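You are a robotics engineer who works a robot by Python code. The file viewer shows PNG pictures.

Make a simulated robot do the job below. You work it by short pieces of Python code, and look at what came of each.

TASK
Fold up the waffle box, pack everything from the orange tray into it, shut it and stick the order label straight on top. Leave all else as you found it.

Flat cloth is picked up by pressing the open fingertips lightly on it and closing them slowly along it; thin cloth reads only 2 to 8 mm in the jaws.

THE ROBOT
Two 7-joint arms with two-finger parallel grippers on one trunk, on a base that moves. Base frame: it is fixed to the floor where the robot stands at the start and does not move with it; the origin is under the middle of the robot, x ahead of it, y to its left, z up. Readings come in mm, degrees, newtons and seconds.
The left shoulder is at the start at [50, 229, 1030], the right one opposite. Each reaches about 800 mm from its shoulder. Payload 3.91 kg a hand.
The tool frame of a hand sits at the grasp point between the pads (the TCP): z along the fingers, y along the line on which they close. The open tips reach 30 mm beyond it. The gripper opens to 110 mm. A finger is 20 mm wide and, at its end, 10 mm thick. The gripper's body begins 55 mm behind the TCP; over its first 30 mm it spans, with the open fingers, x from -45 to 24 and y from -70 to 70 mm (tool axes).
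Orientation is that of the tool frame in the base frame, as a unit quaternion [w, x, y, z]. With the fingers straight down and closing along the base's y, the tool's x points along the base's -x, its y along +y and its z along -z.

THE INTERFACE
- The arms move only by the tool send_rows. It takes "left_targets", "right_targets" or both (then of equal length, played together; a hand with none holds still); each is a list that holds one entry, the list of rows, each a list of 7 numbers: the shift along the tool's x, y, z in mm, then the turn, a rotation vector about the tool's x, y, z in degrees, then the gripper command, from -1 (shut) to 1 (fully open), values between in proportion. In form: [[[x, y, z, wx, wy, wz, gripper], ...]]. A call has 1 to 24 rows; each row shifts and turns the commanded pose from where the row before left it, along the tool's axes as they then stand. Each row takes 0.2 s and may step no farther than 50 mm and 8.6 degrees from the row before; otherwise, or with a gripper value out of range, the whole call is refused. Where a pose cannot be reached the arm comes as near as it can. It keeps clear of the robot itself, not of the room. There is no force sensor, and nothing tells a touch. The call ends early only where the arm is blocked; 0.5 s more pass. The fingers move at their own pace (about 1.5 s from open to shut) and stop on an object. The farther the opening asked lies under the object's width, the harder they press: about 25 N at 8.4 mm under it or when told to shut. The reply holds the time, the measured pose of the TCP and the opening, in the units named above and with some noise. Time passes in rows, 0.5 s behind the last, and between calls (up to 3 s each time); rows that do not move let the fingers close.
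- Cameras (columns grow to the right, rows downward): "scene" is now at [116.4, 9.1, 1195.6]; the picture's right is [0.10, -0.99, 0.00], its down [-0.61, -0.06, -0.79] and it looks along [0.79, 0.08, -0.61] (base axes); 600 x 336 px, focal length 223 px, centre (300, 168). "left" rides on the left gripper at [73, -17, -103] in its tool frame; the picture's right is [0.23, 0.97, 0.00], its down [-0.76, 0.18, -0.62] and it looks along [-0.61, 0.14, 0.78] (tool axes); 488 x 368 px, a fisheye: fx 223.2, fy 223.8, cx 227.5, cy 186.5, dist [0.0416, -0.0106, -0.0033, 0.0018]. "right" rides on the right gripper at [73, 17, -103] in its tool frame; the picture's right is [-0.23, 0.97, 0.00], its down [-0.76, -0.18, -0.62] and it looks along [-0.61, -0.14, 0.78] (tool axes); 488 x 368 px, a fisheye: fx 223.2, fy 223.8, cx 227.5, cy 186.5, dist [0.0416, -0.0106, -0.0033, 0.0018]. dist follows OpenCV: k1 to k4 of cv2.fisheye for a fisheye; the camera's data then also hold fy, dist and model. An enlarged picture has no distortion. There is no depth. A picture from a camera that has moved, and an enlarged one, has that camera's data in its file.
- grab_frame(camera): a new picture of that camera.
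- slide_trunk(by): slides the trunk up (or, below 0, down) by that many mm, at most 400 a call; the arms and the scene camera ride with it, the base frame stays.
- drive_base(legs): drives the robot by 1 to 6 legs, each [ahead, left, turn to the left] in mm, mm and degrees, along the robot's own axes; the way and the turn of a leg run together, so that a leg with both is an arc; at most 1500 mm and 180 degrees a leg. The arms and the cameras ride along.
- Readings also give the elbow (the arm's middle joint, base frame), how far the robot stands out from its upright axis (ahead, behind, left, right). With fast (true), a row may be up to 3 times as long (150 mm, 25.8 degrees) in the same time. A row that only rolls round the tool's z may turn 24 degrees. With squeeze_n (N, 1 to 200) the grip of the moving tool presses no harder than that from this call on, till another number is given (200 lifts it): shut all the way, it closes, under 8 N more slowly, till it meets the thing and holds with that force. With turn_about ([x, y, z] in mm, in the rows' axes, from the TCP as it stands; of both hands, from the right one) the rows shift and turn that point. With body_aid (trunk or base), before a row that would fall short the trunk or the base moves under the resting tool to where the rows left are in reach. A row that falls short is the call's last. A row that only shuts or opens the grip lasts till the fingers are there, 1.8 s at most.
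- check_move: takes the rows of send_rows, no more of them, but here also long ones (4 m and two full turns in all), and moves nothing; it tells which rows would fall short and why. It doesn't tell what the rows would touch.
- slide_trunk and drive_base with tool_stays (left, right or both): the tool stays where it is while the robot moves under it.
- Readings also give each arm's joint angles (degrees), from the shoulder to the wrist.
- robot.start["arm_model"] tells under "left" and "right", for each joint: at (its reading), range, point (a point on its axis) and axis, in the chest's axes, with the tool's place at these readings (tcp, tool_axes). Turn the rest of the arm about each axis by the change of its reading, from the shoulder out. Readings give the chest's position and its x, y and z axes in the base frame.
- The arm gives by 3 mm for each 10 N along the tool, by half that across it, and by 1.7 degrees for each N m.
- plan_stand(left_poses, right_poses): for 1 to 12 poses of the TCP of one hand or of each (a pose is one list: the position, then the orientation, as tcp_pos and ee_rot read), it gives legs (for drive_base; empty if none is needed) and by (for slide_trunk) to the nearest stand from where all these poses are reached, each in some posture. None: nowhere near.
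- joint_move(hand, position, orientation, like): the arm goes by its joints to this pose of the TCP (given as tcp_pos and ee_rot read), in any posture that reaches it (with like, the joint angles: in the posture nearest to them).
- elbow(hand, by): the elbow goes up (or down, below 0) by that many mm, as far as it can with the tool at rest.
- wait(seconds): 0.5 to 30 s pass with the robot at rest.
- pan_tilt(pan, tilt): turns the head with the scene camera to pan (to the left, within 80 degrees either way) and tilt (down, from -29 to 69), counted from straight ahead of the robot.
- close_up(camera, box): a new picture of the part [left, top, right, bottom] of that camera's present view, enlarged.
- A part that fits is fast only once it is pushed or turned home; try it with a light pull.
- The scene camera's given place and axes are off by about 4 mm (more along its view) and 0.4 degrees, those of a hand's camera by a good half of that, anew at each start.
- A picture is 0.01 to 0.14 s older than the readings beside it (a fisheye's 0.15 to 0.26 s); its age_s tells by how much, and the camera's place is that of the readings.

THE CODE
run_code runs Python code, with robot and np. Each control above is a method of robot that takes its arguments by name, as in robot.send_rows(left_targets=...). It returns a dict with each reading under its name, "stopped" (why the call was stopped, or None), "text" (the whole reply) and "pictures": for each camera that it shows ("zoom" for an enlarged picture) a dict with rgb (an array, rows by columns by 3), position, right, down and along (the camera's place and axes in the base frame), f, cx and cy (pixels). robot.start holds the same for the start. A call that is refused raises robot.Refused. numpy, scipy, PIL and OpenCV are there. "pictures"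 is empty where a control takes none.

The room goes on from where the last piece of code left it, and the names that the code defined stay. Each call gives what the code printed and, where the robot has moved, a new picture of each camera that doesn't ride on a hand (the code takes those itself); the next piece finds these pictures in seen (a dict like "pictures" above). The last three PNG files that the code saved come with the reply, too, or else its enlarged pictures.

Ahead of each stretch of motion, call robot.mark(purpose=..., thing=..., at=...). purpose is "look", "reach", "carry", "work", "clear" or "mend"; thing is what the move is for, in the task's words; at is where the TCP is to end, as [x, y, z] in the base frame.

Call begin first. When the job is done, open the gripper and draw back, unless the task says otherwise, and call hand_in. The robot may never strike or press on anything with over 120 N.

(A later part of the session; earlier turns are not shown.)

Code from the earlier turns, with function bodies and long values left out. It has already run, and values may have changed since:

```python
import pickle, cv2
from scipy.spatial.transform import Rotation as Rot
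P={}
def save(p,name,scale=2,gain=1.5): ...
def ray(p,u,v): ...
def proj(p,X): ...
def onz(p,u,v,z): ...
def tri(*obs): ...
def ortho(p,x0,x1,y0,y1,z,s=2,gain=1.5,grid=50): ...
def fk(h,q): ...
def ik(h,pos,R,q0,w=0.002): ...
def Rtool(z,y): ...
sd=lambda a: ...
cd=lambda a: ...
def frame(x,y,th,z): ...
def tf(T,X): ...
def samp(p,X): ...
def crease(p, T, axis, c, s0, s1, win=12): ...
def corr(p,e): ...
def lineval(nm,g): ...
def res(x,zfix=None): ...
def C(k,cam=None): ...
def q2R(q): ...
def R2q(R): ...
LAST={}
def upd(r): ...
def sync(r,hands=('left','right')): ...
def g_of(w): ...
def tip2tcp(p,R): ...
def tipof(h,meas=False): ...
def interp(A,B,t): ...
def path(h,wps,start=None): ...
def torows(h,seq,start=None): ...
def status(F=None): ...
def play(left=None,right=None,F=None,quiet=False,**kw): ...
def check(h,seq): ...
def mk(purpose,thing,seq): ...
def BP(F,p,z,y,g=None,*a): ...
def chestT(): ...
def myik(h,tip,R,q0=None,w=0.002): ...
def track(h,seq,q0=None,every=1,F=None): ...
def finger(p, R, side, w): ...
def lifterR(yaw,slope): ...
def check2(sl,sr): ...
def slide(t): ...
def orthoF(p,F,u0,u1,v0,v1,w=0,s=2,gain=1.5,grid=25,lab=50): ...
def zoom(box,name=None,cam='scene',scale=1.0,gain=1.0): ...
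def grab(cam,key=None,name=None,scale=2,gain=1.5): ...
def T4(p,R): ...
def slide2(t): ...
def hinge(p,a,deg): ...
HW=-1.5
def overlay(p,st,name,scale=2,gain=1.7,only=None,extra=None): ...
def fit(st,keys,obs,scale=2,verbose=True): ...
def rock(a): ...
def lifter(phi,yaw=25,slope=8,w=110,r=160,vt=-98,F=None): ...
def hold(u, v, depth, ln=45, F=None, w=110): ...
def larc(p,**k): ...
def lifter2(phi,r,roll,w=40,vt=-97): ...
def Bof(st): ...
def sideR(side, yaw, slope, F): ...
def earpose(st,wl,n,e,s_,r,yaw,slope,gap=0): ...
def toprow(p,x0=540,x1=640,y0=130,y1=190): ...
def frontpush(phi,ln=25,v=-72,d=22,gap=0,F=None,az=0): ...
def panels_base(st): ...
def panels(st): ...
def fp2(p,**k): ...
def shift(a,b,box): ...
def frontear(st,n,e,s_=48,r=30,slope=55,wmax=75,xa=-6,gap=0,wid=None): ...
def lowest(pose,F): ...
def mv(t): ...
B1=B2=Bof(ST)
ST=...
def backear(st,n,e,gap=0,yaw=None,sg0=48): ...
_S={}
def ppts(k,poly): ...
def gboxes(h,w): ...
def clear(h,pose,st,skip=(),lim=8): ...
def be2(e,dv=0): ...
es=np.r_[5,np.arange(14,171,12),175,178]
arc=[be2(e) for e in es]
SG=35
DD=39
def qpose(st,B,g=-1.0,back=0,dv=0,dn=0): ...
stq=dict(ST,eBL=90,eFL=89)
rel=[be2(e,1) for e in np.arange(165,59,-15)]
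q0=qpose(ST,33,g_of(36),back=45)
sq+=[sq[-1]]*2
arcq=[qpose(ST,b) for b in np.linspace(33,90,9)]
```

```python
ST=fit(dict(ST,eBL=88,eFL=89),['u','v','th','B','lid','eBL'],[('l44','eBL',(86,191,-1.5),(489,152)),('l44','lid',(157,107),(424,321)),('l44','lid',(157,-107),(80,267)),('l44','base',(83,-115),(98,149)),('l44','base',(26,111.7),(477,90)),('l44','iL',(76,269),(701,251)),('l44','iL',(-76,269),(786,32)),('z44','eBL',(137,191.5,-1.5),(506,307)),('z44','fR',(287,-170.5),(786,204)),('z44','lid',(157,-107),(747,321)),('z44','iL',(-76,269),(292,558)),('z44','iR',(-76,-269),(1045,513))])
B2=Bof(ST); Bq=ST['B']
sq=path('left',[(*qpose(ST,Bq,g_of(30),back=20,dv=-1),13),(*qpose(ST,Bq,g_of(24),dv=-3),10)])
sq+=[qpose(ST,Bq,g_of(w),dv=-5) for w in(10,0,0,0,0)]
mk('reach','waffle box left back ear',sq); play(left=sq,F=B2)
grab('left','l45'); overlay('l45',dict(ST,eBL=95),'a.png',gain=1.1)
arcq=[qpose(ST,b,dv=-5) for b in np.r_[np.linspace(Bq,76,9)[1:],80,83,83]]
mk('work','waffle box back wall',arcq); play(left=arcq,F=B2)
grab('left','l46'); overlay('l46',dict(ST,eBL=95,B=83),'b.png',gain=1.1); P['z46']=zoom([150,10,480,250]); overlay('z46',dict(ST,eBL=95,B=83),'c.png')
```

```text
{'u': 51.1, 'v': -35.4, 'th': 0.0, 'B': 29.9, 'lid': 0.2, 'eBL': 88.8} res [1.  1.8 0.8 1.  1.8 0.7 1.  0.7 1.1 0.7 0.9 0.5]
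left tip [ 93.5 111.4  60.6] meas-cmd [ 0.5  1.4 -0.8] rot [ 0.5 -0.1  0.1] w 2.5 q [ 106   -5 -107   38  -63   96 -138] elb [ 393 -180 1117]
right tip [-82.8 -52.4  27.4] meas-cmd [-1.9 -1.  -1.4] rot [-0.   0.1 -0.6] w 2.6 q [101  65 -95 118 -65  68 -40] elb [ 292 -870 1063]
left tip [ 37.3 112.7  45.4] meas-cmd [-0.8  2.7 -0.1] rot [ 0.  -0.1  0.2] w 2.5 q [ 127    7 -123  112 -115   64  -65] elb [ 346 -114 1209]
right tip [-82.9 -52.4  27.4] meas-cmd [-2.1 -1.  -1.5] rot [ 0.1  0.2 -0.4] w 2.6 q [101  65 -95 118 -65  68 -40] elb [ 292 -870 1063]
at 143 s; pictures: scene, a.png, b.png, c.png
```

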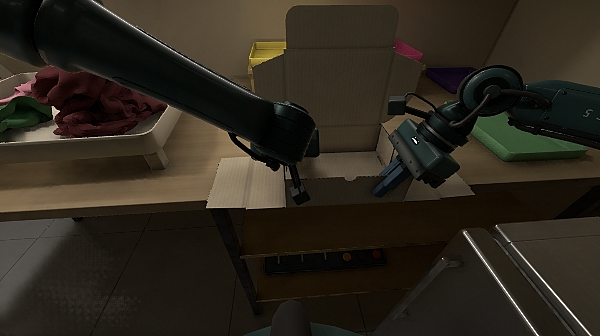

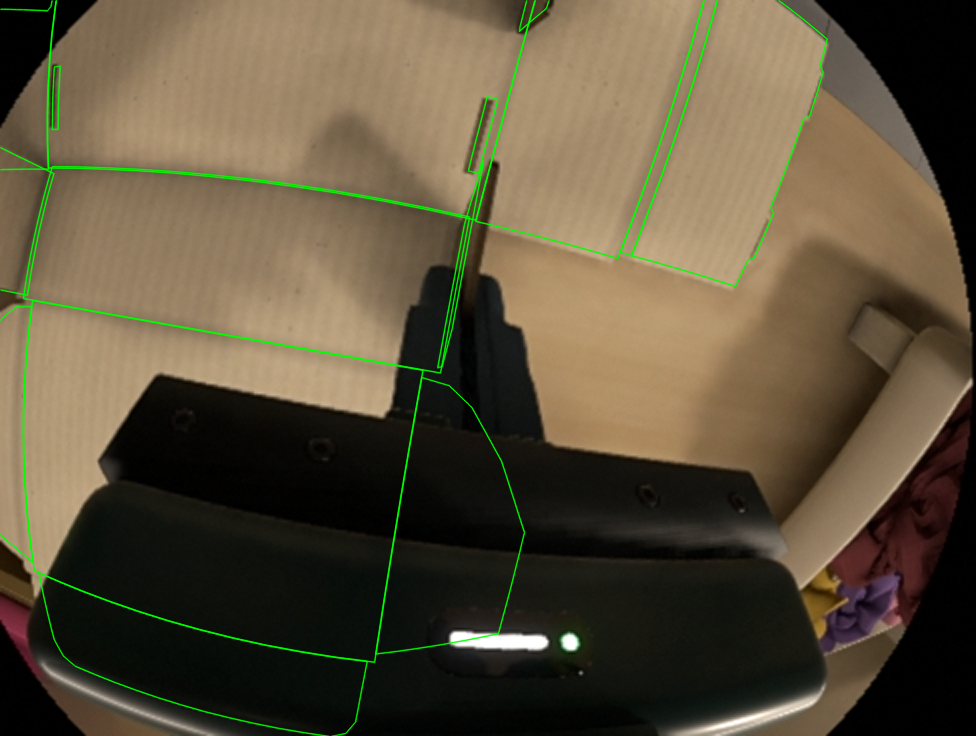

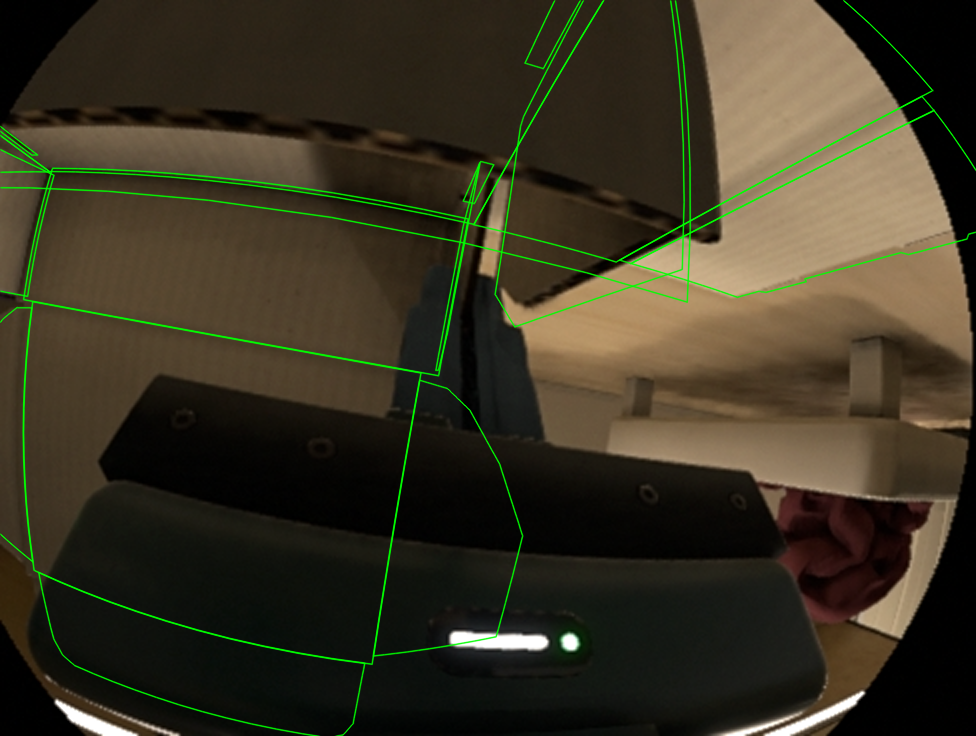

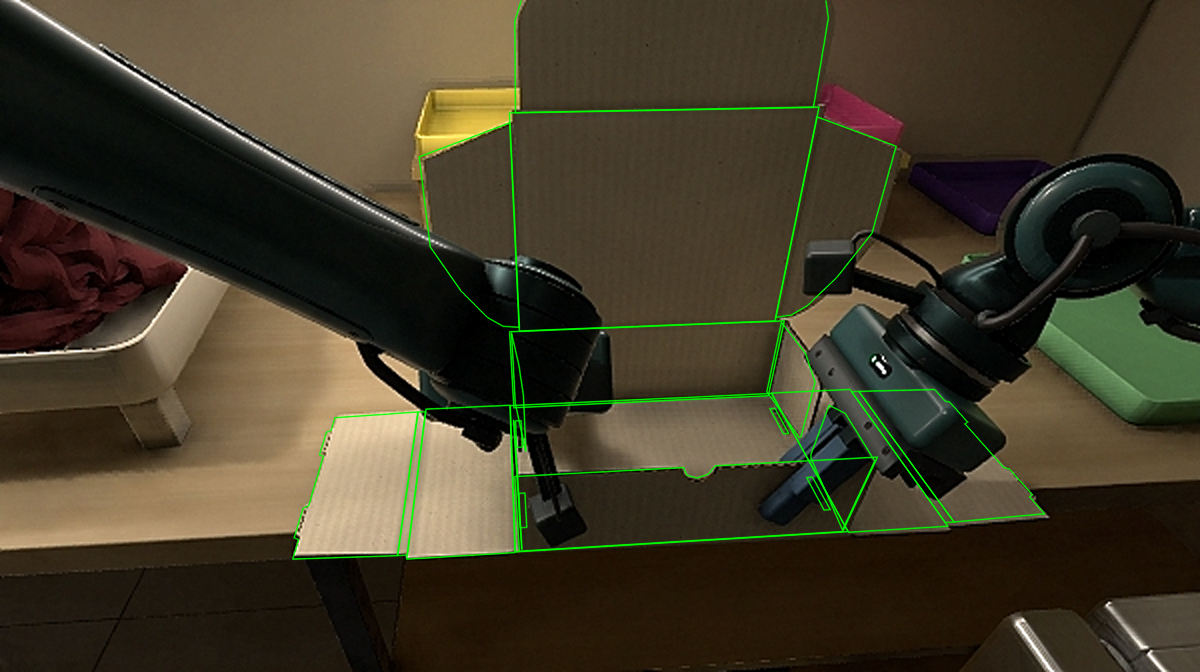

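```python
arcq=[qpose(ST,b,dv=-5) for b in (86,88.5,90.5,91)]
a=arcq[-1]; arcq+=[(a[0]-[0,0,1.5],a[1],a[2])]*3
mk('work','waffle box back wall',arcq); play(left=arcq,F=B2)
grab('left','l47','a.png',gain=1.6)
tp,Rr=tipof('right')
sq=[(tp+B2[:3,:3]@[-d,0,0],Rr,g_of(w)) for d,w in((1,12),(4,26),(8,40),(8,46),(8,46),(8,46))]
mk('clear','waffle box front wall',sq); play(right=sq,F=B2)
stq=dict(ST,B=90,eBL=93)
grab('left','l48','b.png',gain=1.6); grab('right','r48'); overlay('r48',stq,'c.png',gain=1.3)
```

```text
left tip [ 31.4 111.2  39.2] meas-cmd [-0.6  1.2  1.6] rot [-0.   0.5  0.3] w 2.5 q [ 126    4 -125  116 -126   69  -54] elb [ 356 -129 1204]
right tip [-83.  -52.6  27.3] meas-cmd [-2.2 -1.2 -1.6] rot [ 0.1  0.2 -0.6] w 2.6 q [101  65 -95 118 -65  68 -40] elb [ 292 -870 1063]
left tip [ 31.8 109.5  39.3] meas-cmd [-0.2 -0.5  1.7] rot [-0.2  0.5 -0.2] w 2.5 q [ 126    4 -125  116 -126   69  -54] elb [ 354 -129 1206]
right tip [-92.4 -52.3  28.7] meas-cmd [-3.5 -0.9 -0.2] rot [ 0.1 -0.2 -0.3] w 46.1 q [101  66 -95 121 -65  68 -39] elb [ 285 -876 1059]
at 147 s; pictures: scene, a.png, b.png, c.png
```

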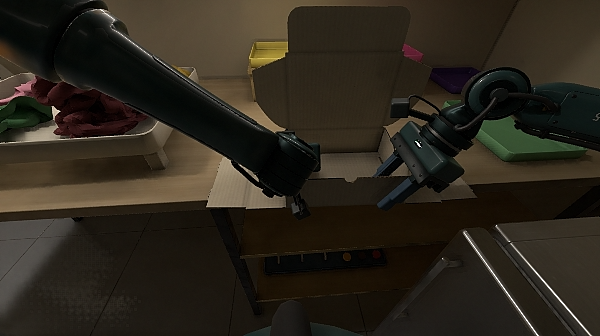

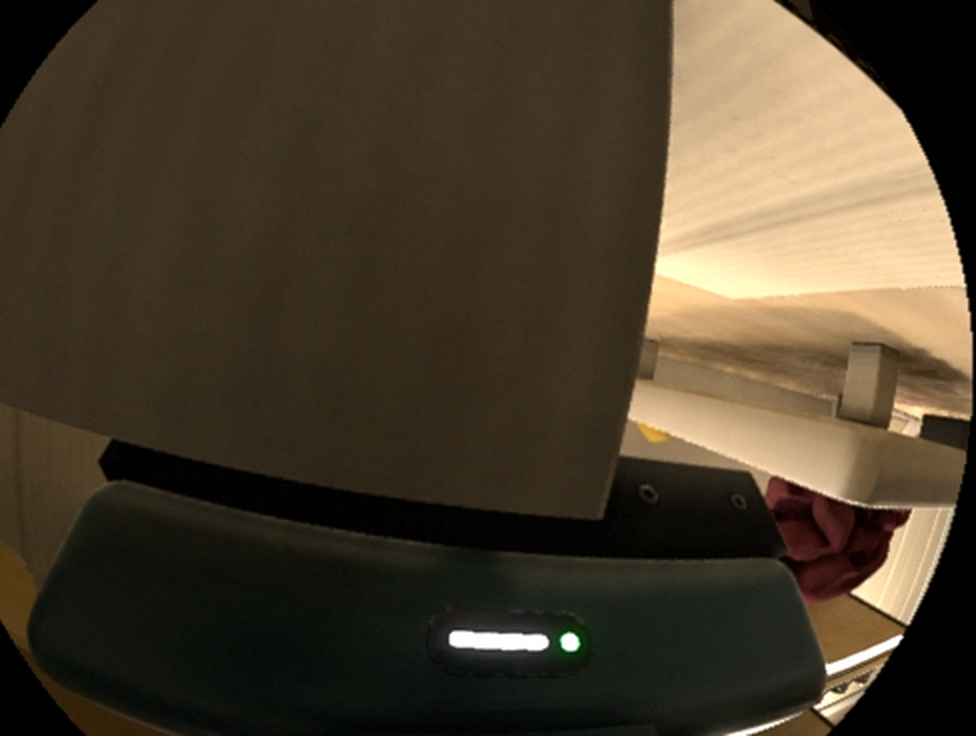

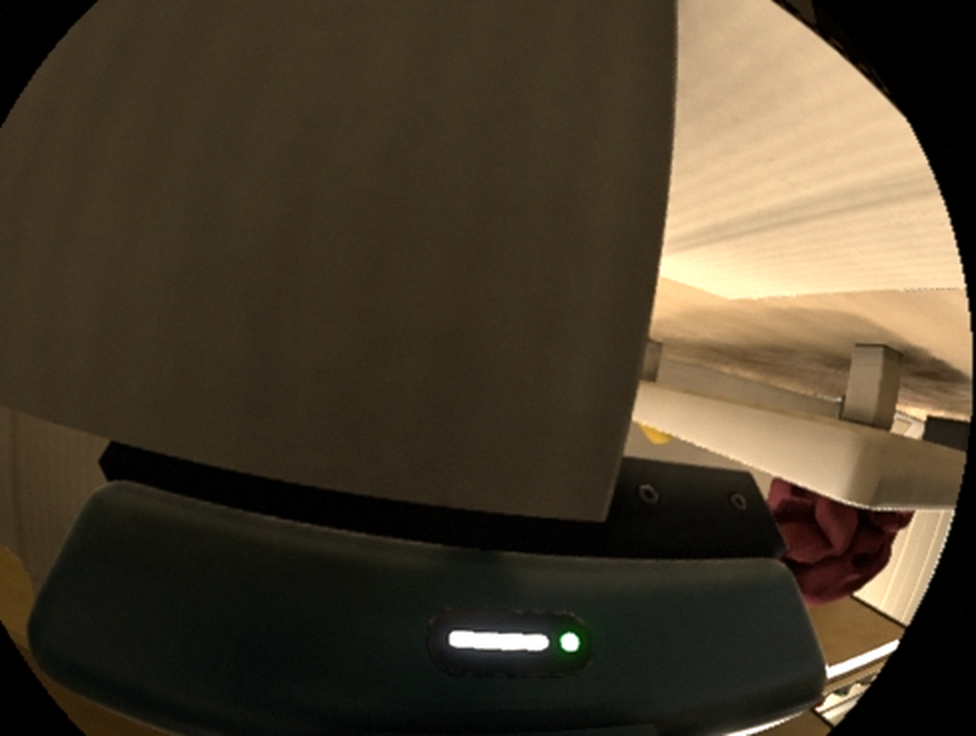

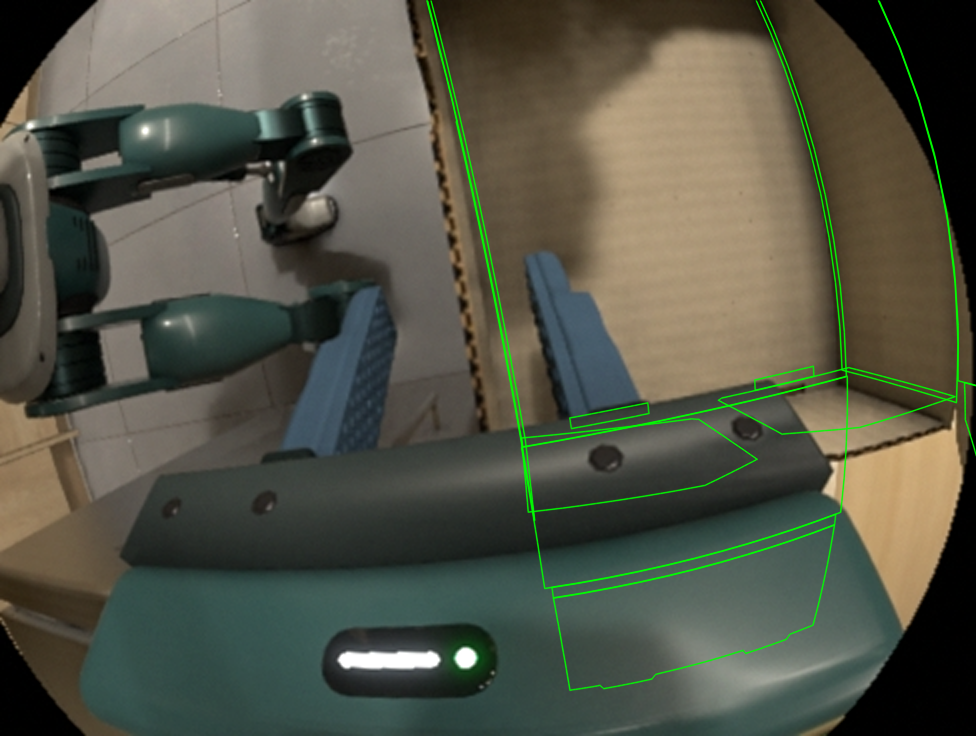

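```python
sync(LAST|{'pictures':{}},['right'])
ST=dict(ST,B=90,F=88,eBL=93)
def sidepose(st,n,om,ga,rho=50,sg=45,ut=-66,w=66,tilt=0,gap=0):
    """finger B (the inner one) on the inner wall's outer face; ut: u of the tip centre"""
    side=1 if n=='L' else -1; Ts=panels(dict(st,**{'o'+n:om,'i'+n:ga}))[0]; T=Ts['i'+n]; B=Ts['base']; Bi=np.linalg.inv(B); Tl=Bi@T
    R=Rot.from_euler('x',-side*tilt,degrees=True).as_matrix()@Rtool([cd(sg),0,-sd(sg)],[0,1,0]); sb=-side
    c=tf(Tl,[0,side*(198.4+rho),-3]); nrm=-Tl[:3,2]; p=np.array([ut,c[1],c[2]])
    pts=np.array([p+a*10*R[:,0]+b*5*R[:,1]-d*R[:,2] for a in(-1,1) for b in(-1,1) for d in np.arange(0,28,0.5)])
    pts=pts[pts[:,0]>-77.5]; p=p+nrm*(gap-((pts-c)@nrm).min())
    return (tf(B,p-sb*(5+w/2)*R[:,1]),B[:3,:3]@R,g_of(w))
s0=sidepose(ST,'R',0,0,gap=6,ut=-71); print(tf(np.linalg.inv(B2),s0[0]),lowest(s0,B2))
tp,Rr=tipof('right')
sq=path('right',[(tp-62*Rr[:,2],Rr,None,22),(tf(B2,[-125,-190,75]),interp((tp,Rr,0),s0,0.55)[1],g_of(66),24),(s0[0]+B2[:3,:3]@[-42,0,32],s0[1],g_of(66),24),(s0[0]+B2[:3,:3]@[-24,0,2],s0[1],None,16),(*s0,10)]); sq+=[sq[-1]]*2
print([(i,c) for i,a in enumerate(sq) for c in [clear('right',a,ST,lim=5)] if c]); track('right',sq,every=5)
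if check2([(*tipof('left'),-1.0)],sq):
    mk('reach','waffle box right side wall',sq); play(right=sq,F=B2)
    grab('right','r49'); overlay('r49',ST,'a.png',gain=1.3); P['z49']=zoom([240,0,480,225]); overlay('z49',ST,'b.png'); P['z49b']=zoom([350,40,450,190]); overlay('z49b',ST,'c.png')
```

```text
[ -71.   -286.4   -29.51] (np.float64(-36.6), np.float64(-11.8))
[(23, ['iR/tip+:4.1']), (24, ['iR/tip+:4.1']), (25, ['iR/tip+:4.1'])]
0 0.0 [103  67 -94 120 -63  71 -40] elb [-241 -431  210] wr [ -42 -207  238]
5 0.0 [110  73 -90 123 -67  85 -57] elb [-270 -443  218] wr [ -72 -228  288]
10 0.0 [112  86 -88 136 -84  90 -87] elb [-335 -460  198] wr [-147 -241  282]
15 6.3 [  95  107  -90  143 -109   65 -128] elb [-449 -453  174] wr [-193 -297  200]
20 0.0 [  84  111  -98  140 -130   42 -135] elb [-466 -448  188] wr [-200 -322  128]
25 0.0 [  84  105  -98  136 -131   43 -133] elb [-438 -455  184] wr [-176 -322  126]
every row is in reach
left tip [ 30.7 111.5  39.4] meas-cmd [-1.3  1.5  1.8] rot [-0.1  0.5  0.1] w 2.5 q [ 126    4 -125  116 -125   69  -54] elb [ 353 -130 1207]
right tip [ -68.2 -284.8  -28.8] meas-cmd [2.8 1.6 0.7] rot [-0.2  0.2  0. ] w 65.8 q [  99  106 -110  136 -129   47 -137] elb [  80 -916 1016]
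at 153 s; pictures: scene, a.png, b.png, c.png
```

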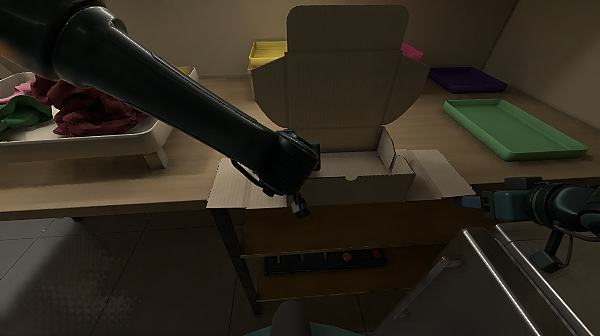

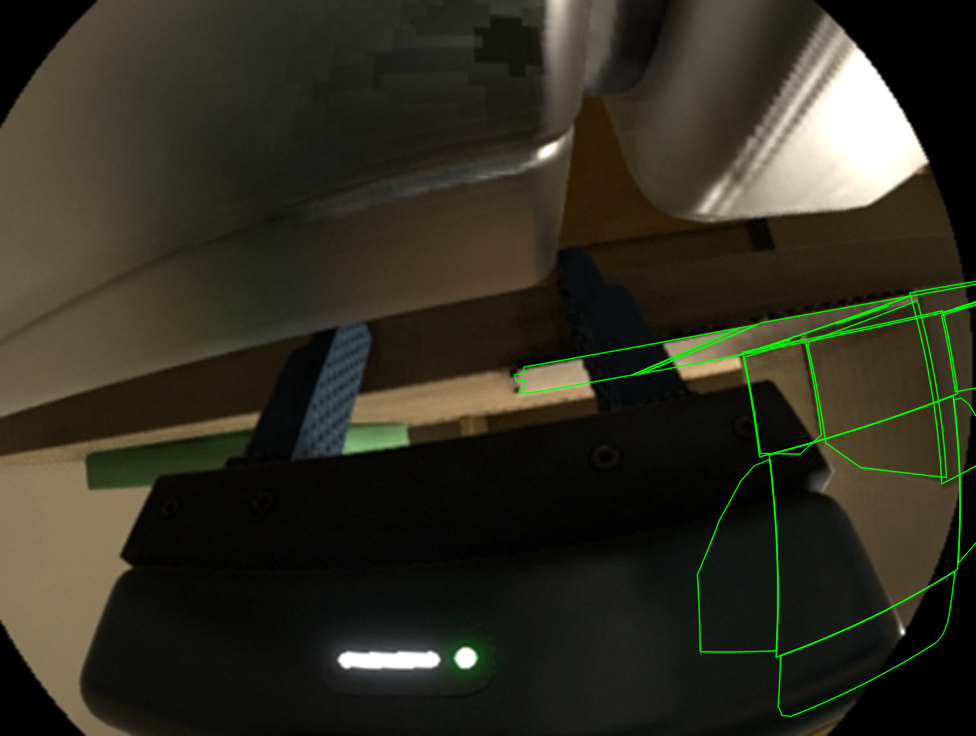

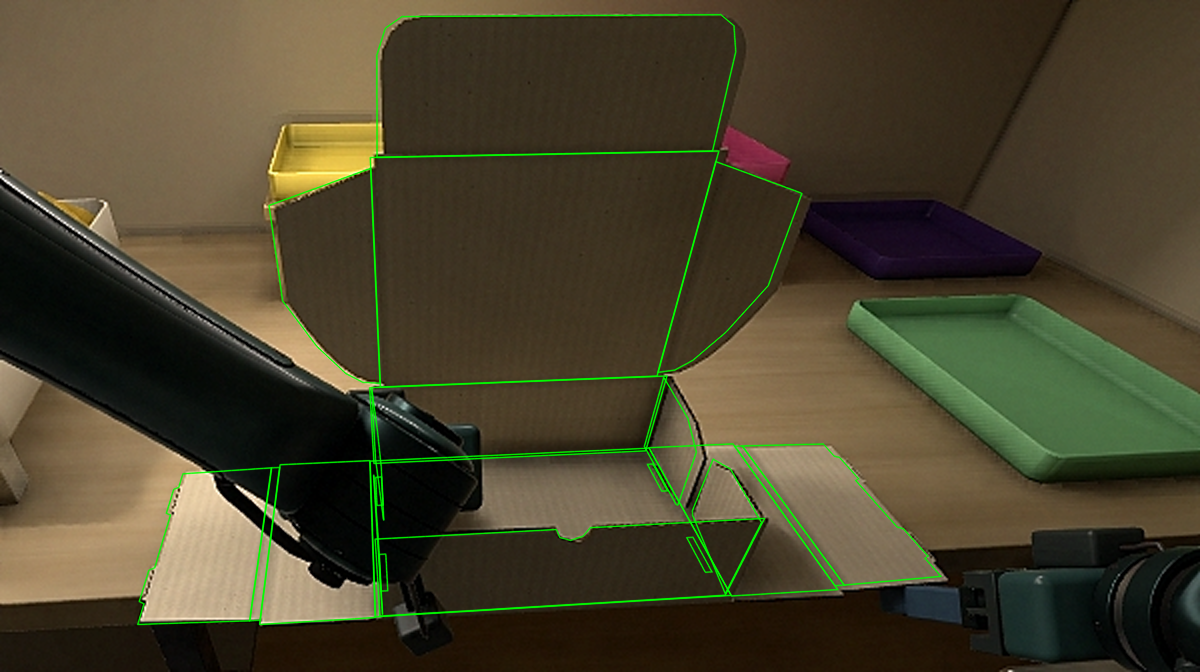

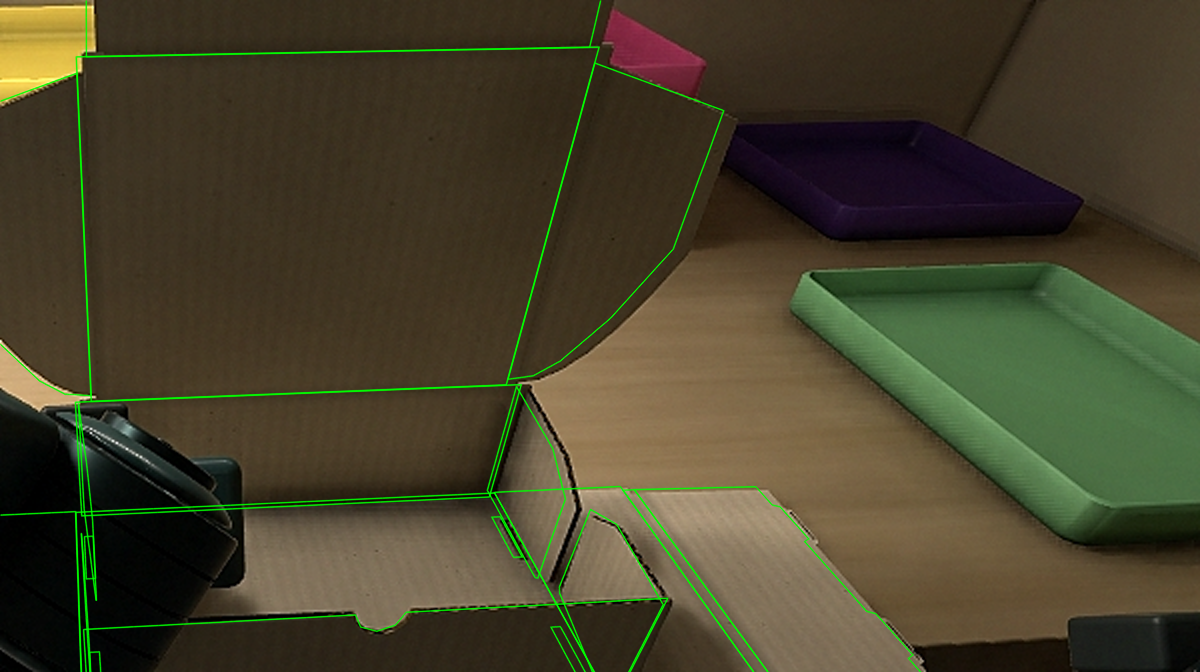

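```python
obs=[('z49','iL',(-76,269),(137,623)),('z49','iL',(76,269),(183,473)),('z49','iR',(-76,-269),(949,580)),('z49b','iR',(76,-269),(759,488)),('z49','oR',(-82,-192),(843,592)),('z49','oL',(-82,192),(260,624)),
('z49b','lid',(313,-107),(610,45)),('z49b','lid',(313,107),(79,56)),('z49b','fR',(287,-170.5),(737,119)),('z49','fL',(287,170.5),(265,206)),('z49b','eBR',(137,-191.5,-1.5),(578,510)),('z49b','eBR',(86,-190.5,-1.5),(554,581)),('z49b','eFR',(-137,-191.5,-1.5),(592,511)),('z49b','F',(-154,-115,-1.5),(668,600)),('z49b','F',(-154,-10,-1.5),(409,612)),('z49b','F',(-154,10,-1.5),(356,614)),('z49b','B',(154,-115,-1.5),(529,384)),('r49','iR',(-76,-269),(521,369))]
ST=fit(ST,['u','v','th','B','lid','fR','fL','F','eBR','eFR'],obs); B2=Bof(ST)
overlay('z49b',ST,'a.png'); overlay('z49',ST,'b.png')
T,O=panels(ST); print(tf(np.linalg.inv(B2)@T['fR'],[[159,-120,0],[190,-151,0],[225,-170,0]]))
```

```text
{'u': 50.2, 'v': -36.3, 'th': -0.3, 'B': 92.0, 'lid': -2.0, 'fR': 5.5, 'fL': 1.4, 'F': 89.8, 'eBR': 86.3, 'eFR': 85.9} res [1.2 1.3 2.7 0.9 1.5 0.3 2.1 1.  0.3 3.4 2.1 2.  1.  0.4 0.6 0.5 2.3 0.8]
[[  76.12 -119.8    76.06]
 [  73.15 -150.65  107.06]
 [  71.33 -169.57  142.06]]
at 153 s; pictures: a.png, b.png
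```

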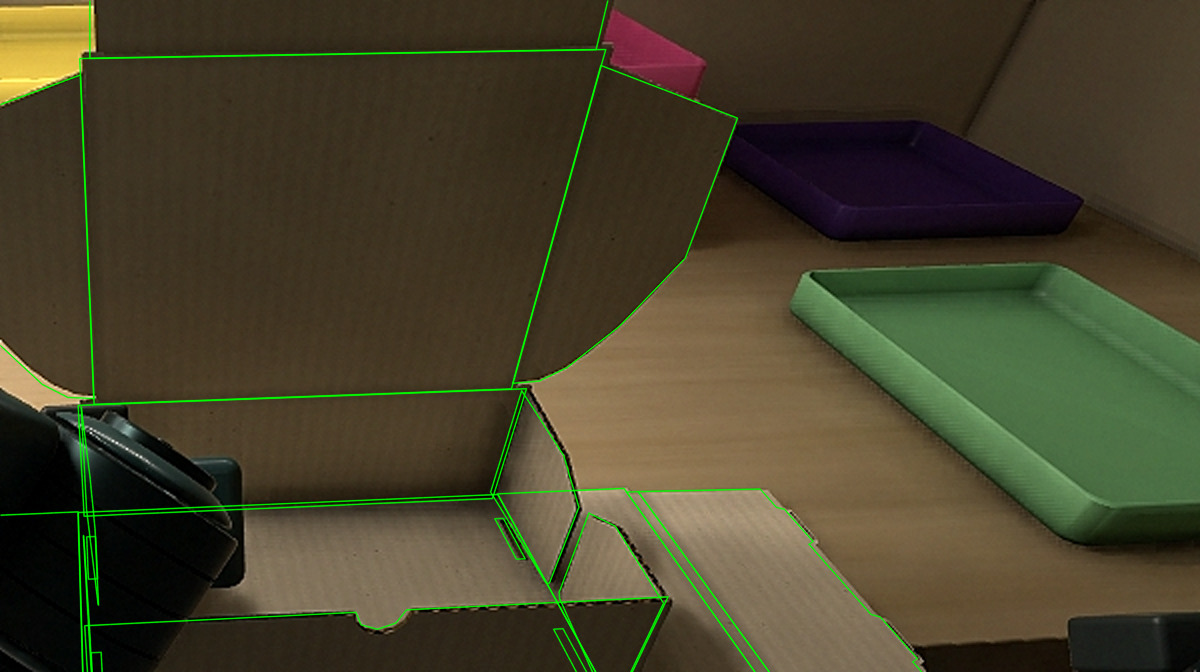

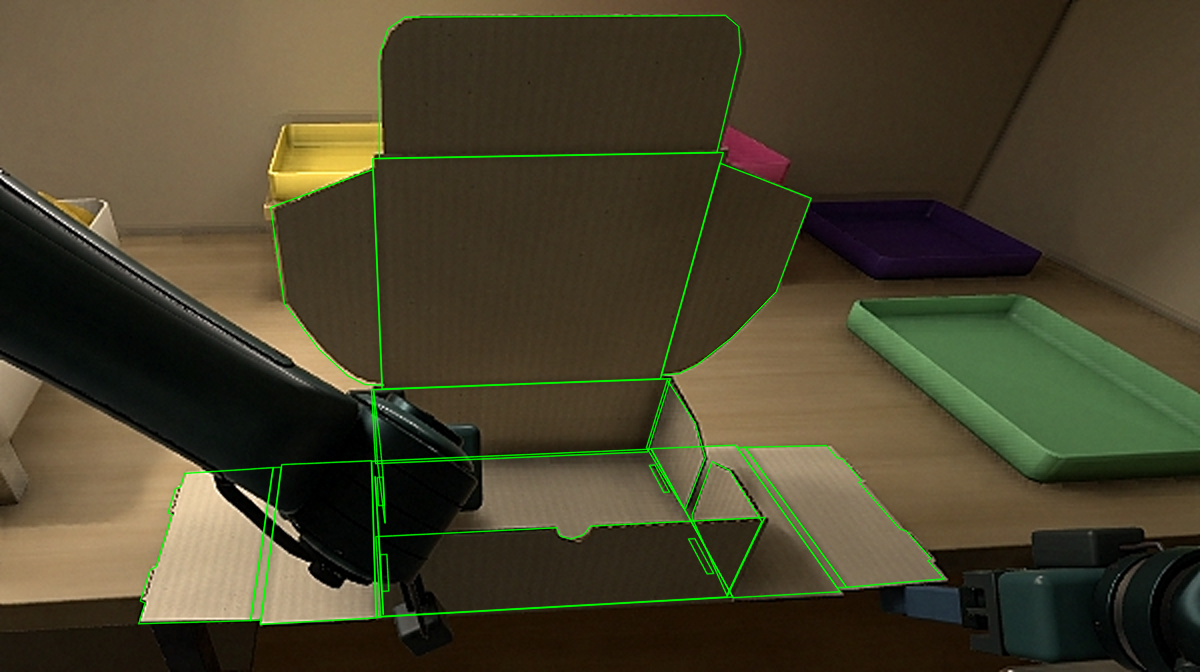

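```python
QST=dict(ST,u=51.1,v=-35.4,th=0.0)   # frame in which the left pinch was made
ST.update(B=91.3,lid=-1,fR=3,fL=0)
keys=[(0,45,0,-68),(4,45,0,-67),(10,45,0,-66),(17,45,0,-66),(24,46,3,-66),(31,50,10,-65),(37,55,18,-64),(42,61,26,-62),(47,67,33,-58),(51,72,38,-50),(54,75,40,-32),(57,76,39,-10),(60,76,36,12),(62,76,34,32),(64,76,32,45),(65,76,31,48)]
arc=[sidepose(ST,'R',om,0,sg=sg,tilt=tl,ut=ut) for om,sg,tl,ut in keys]
print([(k[0],c) for k,a in zip(keys,arc) for c in [clear('right',a,dict(ST,oR=k[0]),skip=[('iR','tip+')],lim=5)] if c])
sq=path('right',[(*a,30,8) for a in arc]); sq+=[sq[-1]]*2; print(len(sq)); track('right',sq,every=4)
check2([(*tipof('left'),-1.0)],sq)
```

```text
[(0, ['iR/fin+:4.5']), (4, ['iR/fin+:3.1']), (10, ['iR/fin+:1.5']), (17, ['iR/fin+:1.5']), (24, ['iR/fin+:1.1']), (31, ['iR/fin+:-1.2']), (37, ['iR/fin+:-2.5']), (42, ['iR/fin+:-0.5']), (47, ['iR/fin+:1.0']), (51, ['iR/fin+:2.9']), (54, ['iR/fin+:1.2']), (57, ['iR/fin+:1.9']), (64, ['iR/fin+:2.1']), (65, ['iR/fin+:1.7'])]
22
0 0.0 [  99  106 -110  136 -128   48 -137] elb [-443 -453  161] wr [-175 -322  129]
4 0.0 [ 104  107 -100  135 -112   55 -144] elb [-443 -453  159] wr [-170 -330  183]
8 0.0 [ 107  103  -97  125  -86   62 -151] elb [-421 -458  162] wr [-142 -362  219]
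12 0.0 [ 109   95  -97  112  -64   69 -157] elb [-382 -462  174] wr [ -96 -393  235]
16 0.0 [ 108   75  -98   92  -55   75 -160] elb [-282 -447  207] wr [   7 -381  258]
20 0.0 [ 110   67  -99   85  -59   76 -159] elb [-244 -430  222] wr [  43 -358  277]
21 0.0 [ 110   67  -99   85  -59   76 -159] elb [-244 -430  222] wr [  43 -358  277]
every row is in reach
at 153 s; pictures: scene
```

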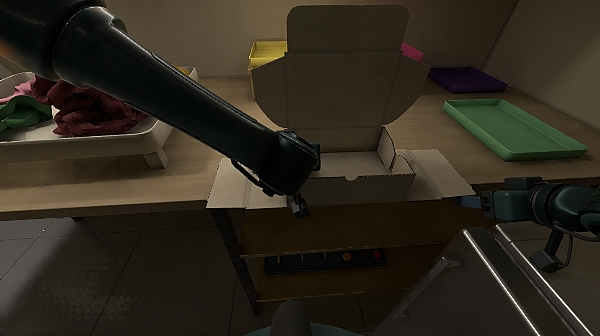

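```python
import inspect
print(ST); print(QST)
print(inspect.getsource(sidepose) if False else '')
print(len(sq))
for k in keys: print(np.round(k[0],1), k[2:] )
status(B2)
```

```text
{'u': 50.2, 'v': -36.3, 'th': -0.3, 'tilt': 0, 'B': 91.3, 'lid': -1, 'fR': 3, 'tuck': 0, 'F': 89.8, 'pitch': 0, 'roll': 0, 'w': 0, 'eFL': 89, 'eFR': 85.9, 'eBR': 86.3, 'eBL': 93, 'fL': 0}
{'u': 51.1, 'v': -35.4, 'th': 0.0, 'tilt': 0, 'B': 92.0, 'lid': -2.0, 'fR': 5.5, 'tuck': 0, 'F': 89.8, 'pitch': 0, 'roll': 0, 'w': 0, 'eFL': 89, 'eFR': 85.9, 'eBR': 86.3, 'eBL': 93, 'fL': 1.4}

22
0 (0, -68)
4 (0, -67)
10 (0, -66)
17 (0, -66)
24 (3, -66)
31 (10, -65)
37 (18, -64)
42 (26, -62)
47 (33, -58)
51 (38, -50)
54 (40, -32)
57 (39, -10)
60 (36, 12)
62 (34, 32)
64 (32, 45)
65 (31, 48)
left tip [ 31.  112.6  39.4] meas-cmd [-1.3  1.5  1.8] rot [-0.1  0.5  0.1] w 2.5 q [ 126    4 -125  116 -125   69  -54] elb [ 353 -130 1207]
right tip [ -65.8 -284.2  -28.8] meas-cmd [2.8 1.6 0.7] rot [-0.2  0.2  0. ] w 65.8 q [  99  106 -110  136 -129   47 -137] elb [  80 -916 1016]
at 153 s; pictures: none, as the robot has not moved
```

```python
grab('scene','s_pre','a.png',2)
mk('work','waffle box right side wall',sq); play(right=sq,F=B2)
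grab('scene','s65','b.png',2)
grab('right','r65','c.png',2)
```

```text
left tip [ 31.4 112.7  39.2] meas-cmd [-0.9  1.6  1.6] rot [-0.2  0.2  0.6] w 2.3 q [ 126    3 -126  116 -126   70  -53] elb [ 355 -134 1210]
right tip [  49.5 -209.9   92.8] meas-cmd [ 1.5  1.9 -1.3] rot [-0.1  0.1  0.6] w 65.9 q [ 108   67  -98   85  -59   76 -159] elb [ 276 -876 1080]
at 157 s; pictures: scene, a.png, b.png, c.png
```

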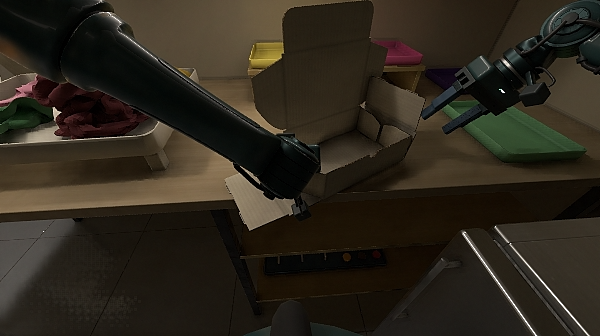

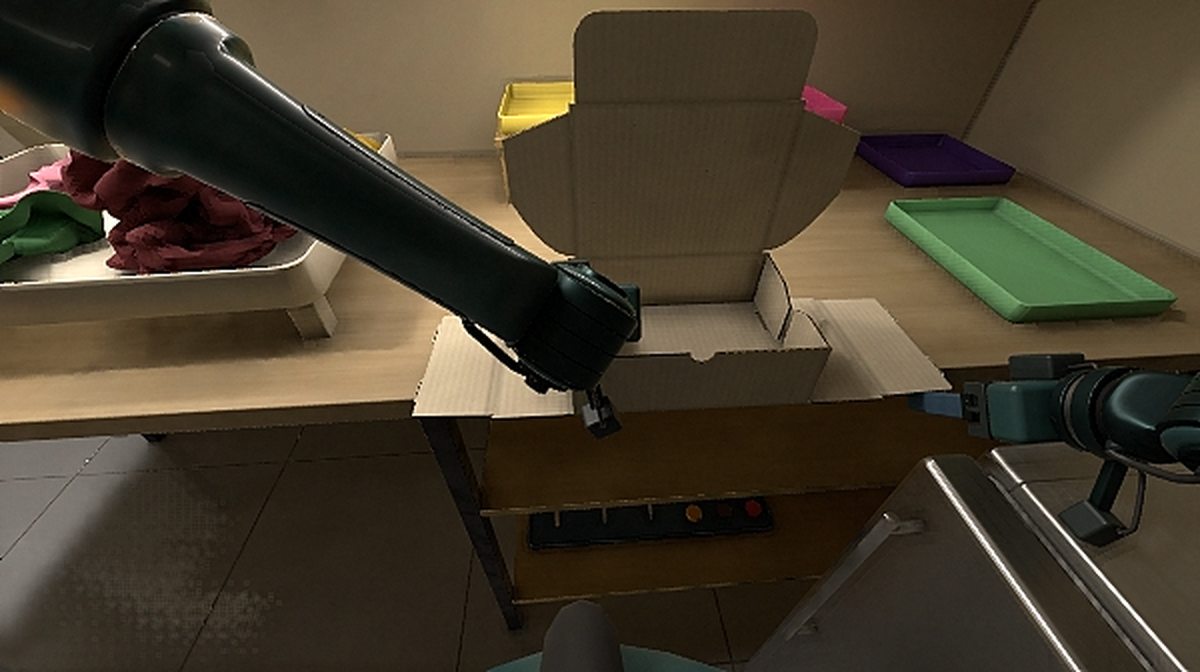

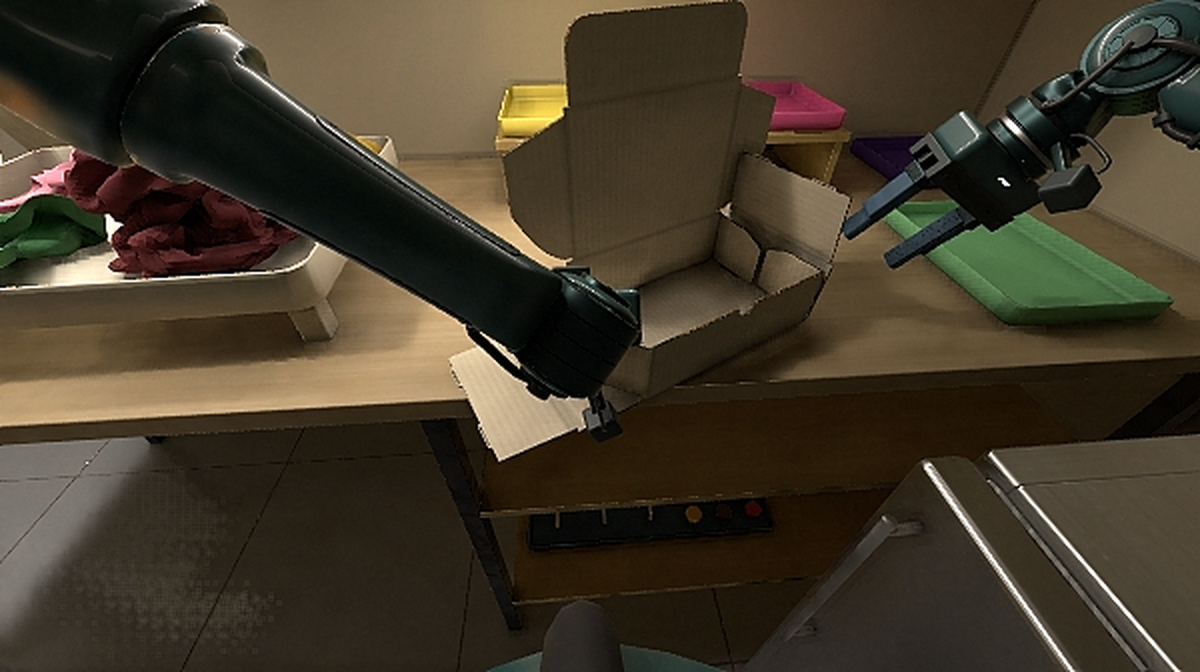

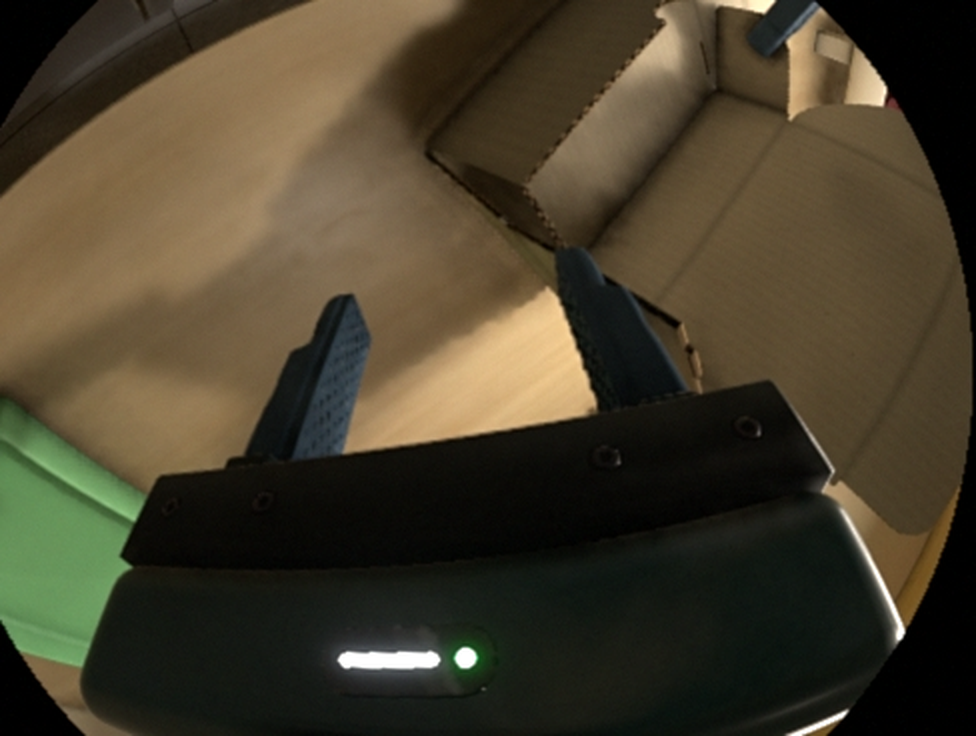

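```python
zoom([220,60,460,240],'a.png','scene',2,1.6)
grab('left','l65','b.png',2,1.3)
zoom([330,60,450,170],'c.png','scene',2,1.8)
print(P.keys())
```

```text
dict_keys(['s0', 'l0', 'r0', 'z_blank0', 'z_tray0', 's1', 'z_tray1', 'zl_tray', 'z_sheet1', 's2', 'zr_blank', 'z2a', 'z2b', 'z2c', 'zr_floor', 'zl_floor', 's3', 'l3', 'r3', 'zr3a', 'zs3a', 'zl3a', 'z3', 'z3L', 'z3R', 'z3B', 'zl3', 'zr3', 's4', 'l4', 'r4', 'z4a', 'z4b', 'zl4', 'zr4', 'zl5', 'z6', 'l6', 'z7', 'l7', 'r7', 'zr7', 'z8', 'r8', 'zr8', 'r9', 'z9', 'l9', 'z10', 'l10', 'r10', 'zr10', 'z11', 'zr11', 'z12', 'r12', 'z13', 'r13', 'zr13', 'z14', 'r14', 'z15', 'r15', 'z16', 'z16b', 'zr16', 'z17', 'r17', 'z18', 'l18', 'r18', 'z18b', 'z19', 'l19', 'r19', 'z20', 'l20', 'r20', 'l21', 'z22', 'l22', 'z23', 'l23', 'r23', 'z24', 'l24', 'r24', 'z25', 'z26', 'r26', 'z27', 'r27', 'r28', 'r29', 'r30', 'z30', 'z31', 'r31', 'z32', 'r32', 'l32', 'z33', 'r33', 'r34', 'z34', 'l34', 'z35', 'r36', 'z36', 'r37', 'l37', 'z38', 'l38', 'r38', 'l39', 'r39', 'l40', 'z41', 'r41', 'l42', 'z42', 'l43', 'z43', 'l44', 'z44', 'l45', 'l46', 'z46', 'l47', 'l48', 'r48', 'r49', 'z49', 'z49b', 's_pre', 's65', 'r65', 'l65'])
at 157 s; pictures: a.png, b.png, c.png
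```

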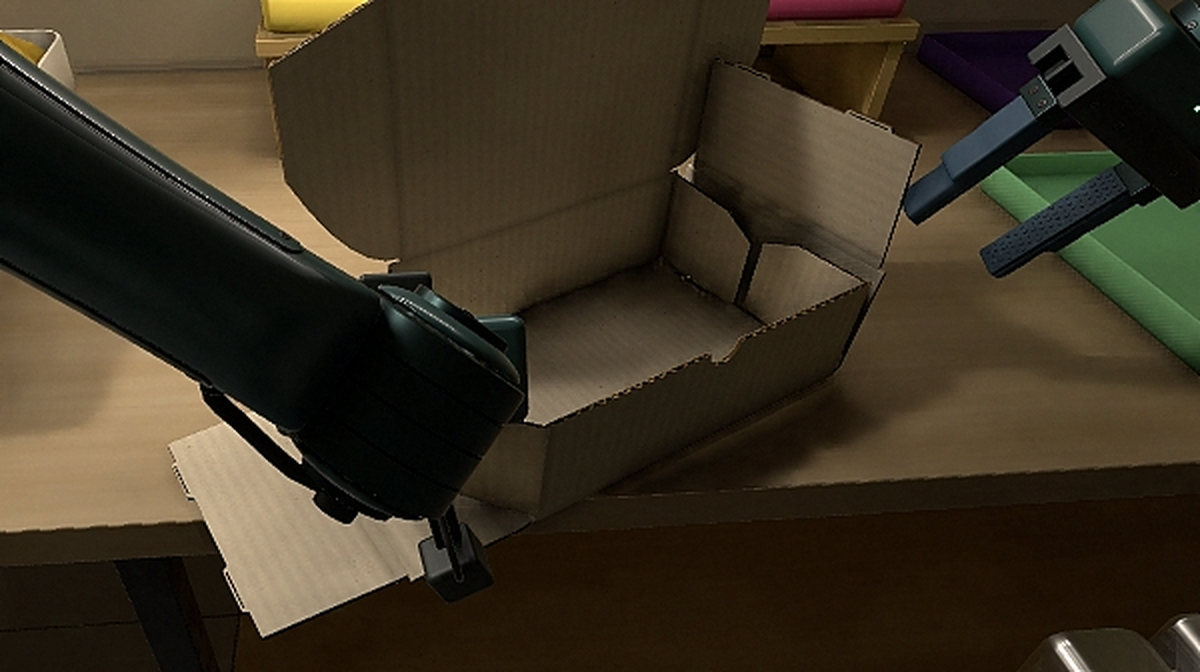

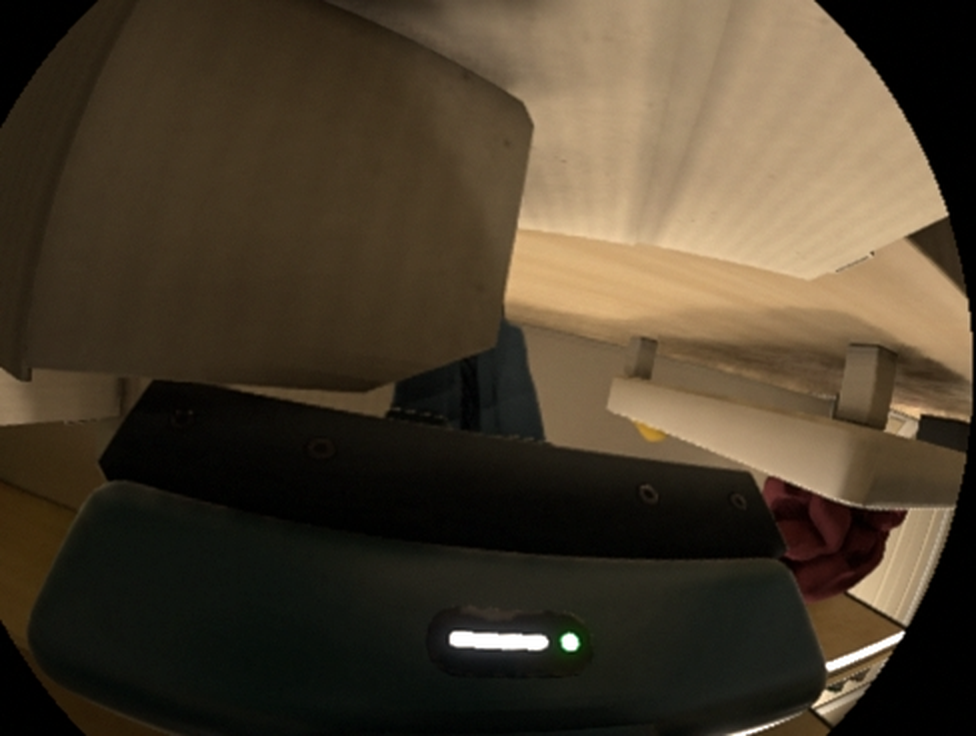

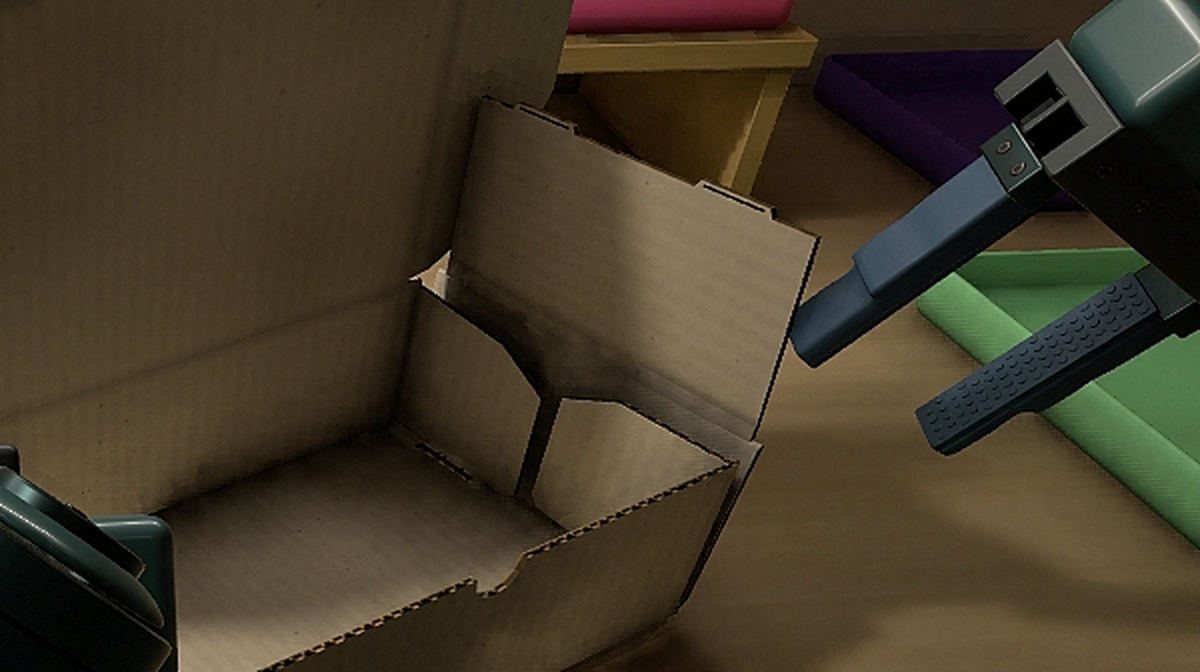

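```python
P['z50']=zoom([220,60,460,240],'a.png','scene',2,1.6)
P['z50b']=zoom([330,60,450,170],'c.png','scene',2,1.8)
print(type(P['z50']), P['z50'].keys() if hasattr(P['z50'],'keys') else None)
pp=panels(ST)
for k,v in pp.items(): print(k, type(v), len(v))
k='oR'; print(pp[k])
print(pp['iR'])
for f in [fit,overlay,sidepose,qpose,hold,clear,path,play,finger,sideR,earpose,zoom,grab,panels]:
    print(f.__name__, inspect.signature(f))
```

```text
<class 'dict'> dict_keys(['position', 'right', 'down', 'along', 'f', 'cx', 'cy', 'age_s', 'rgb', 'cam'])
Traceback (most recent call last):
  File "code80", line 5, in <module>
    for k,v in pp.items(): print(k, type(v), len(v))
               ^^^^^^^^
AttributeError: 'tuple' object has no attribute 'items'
at 157 s; pictures: a.png, c.png
```

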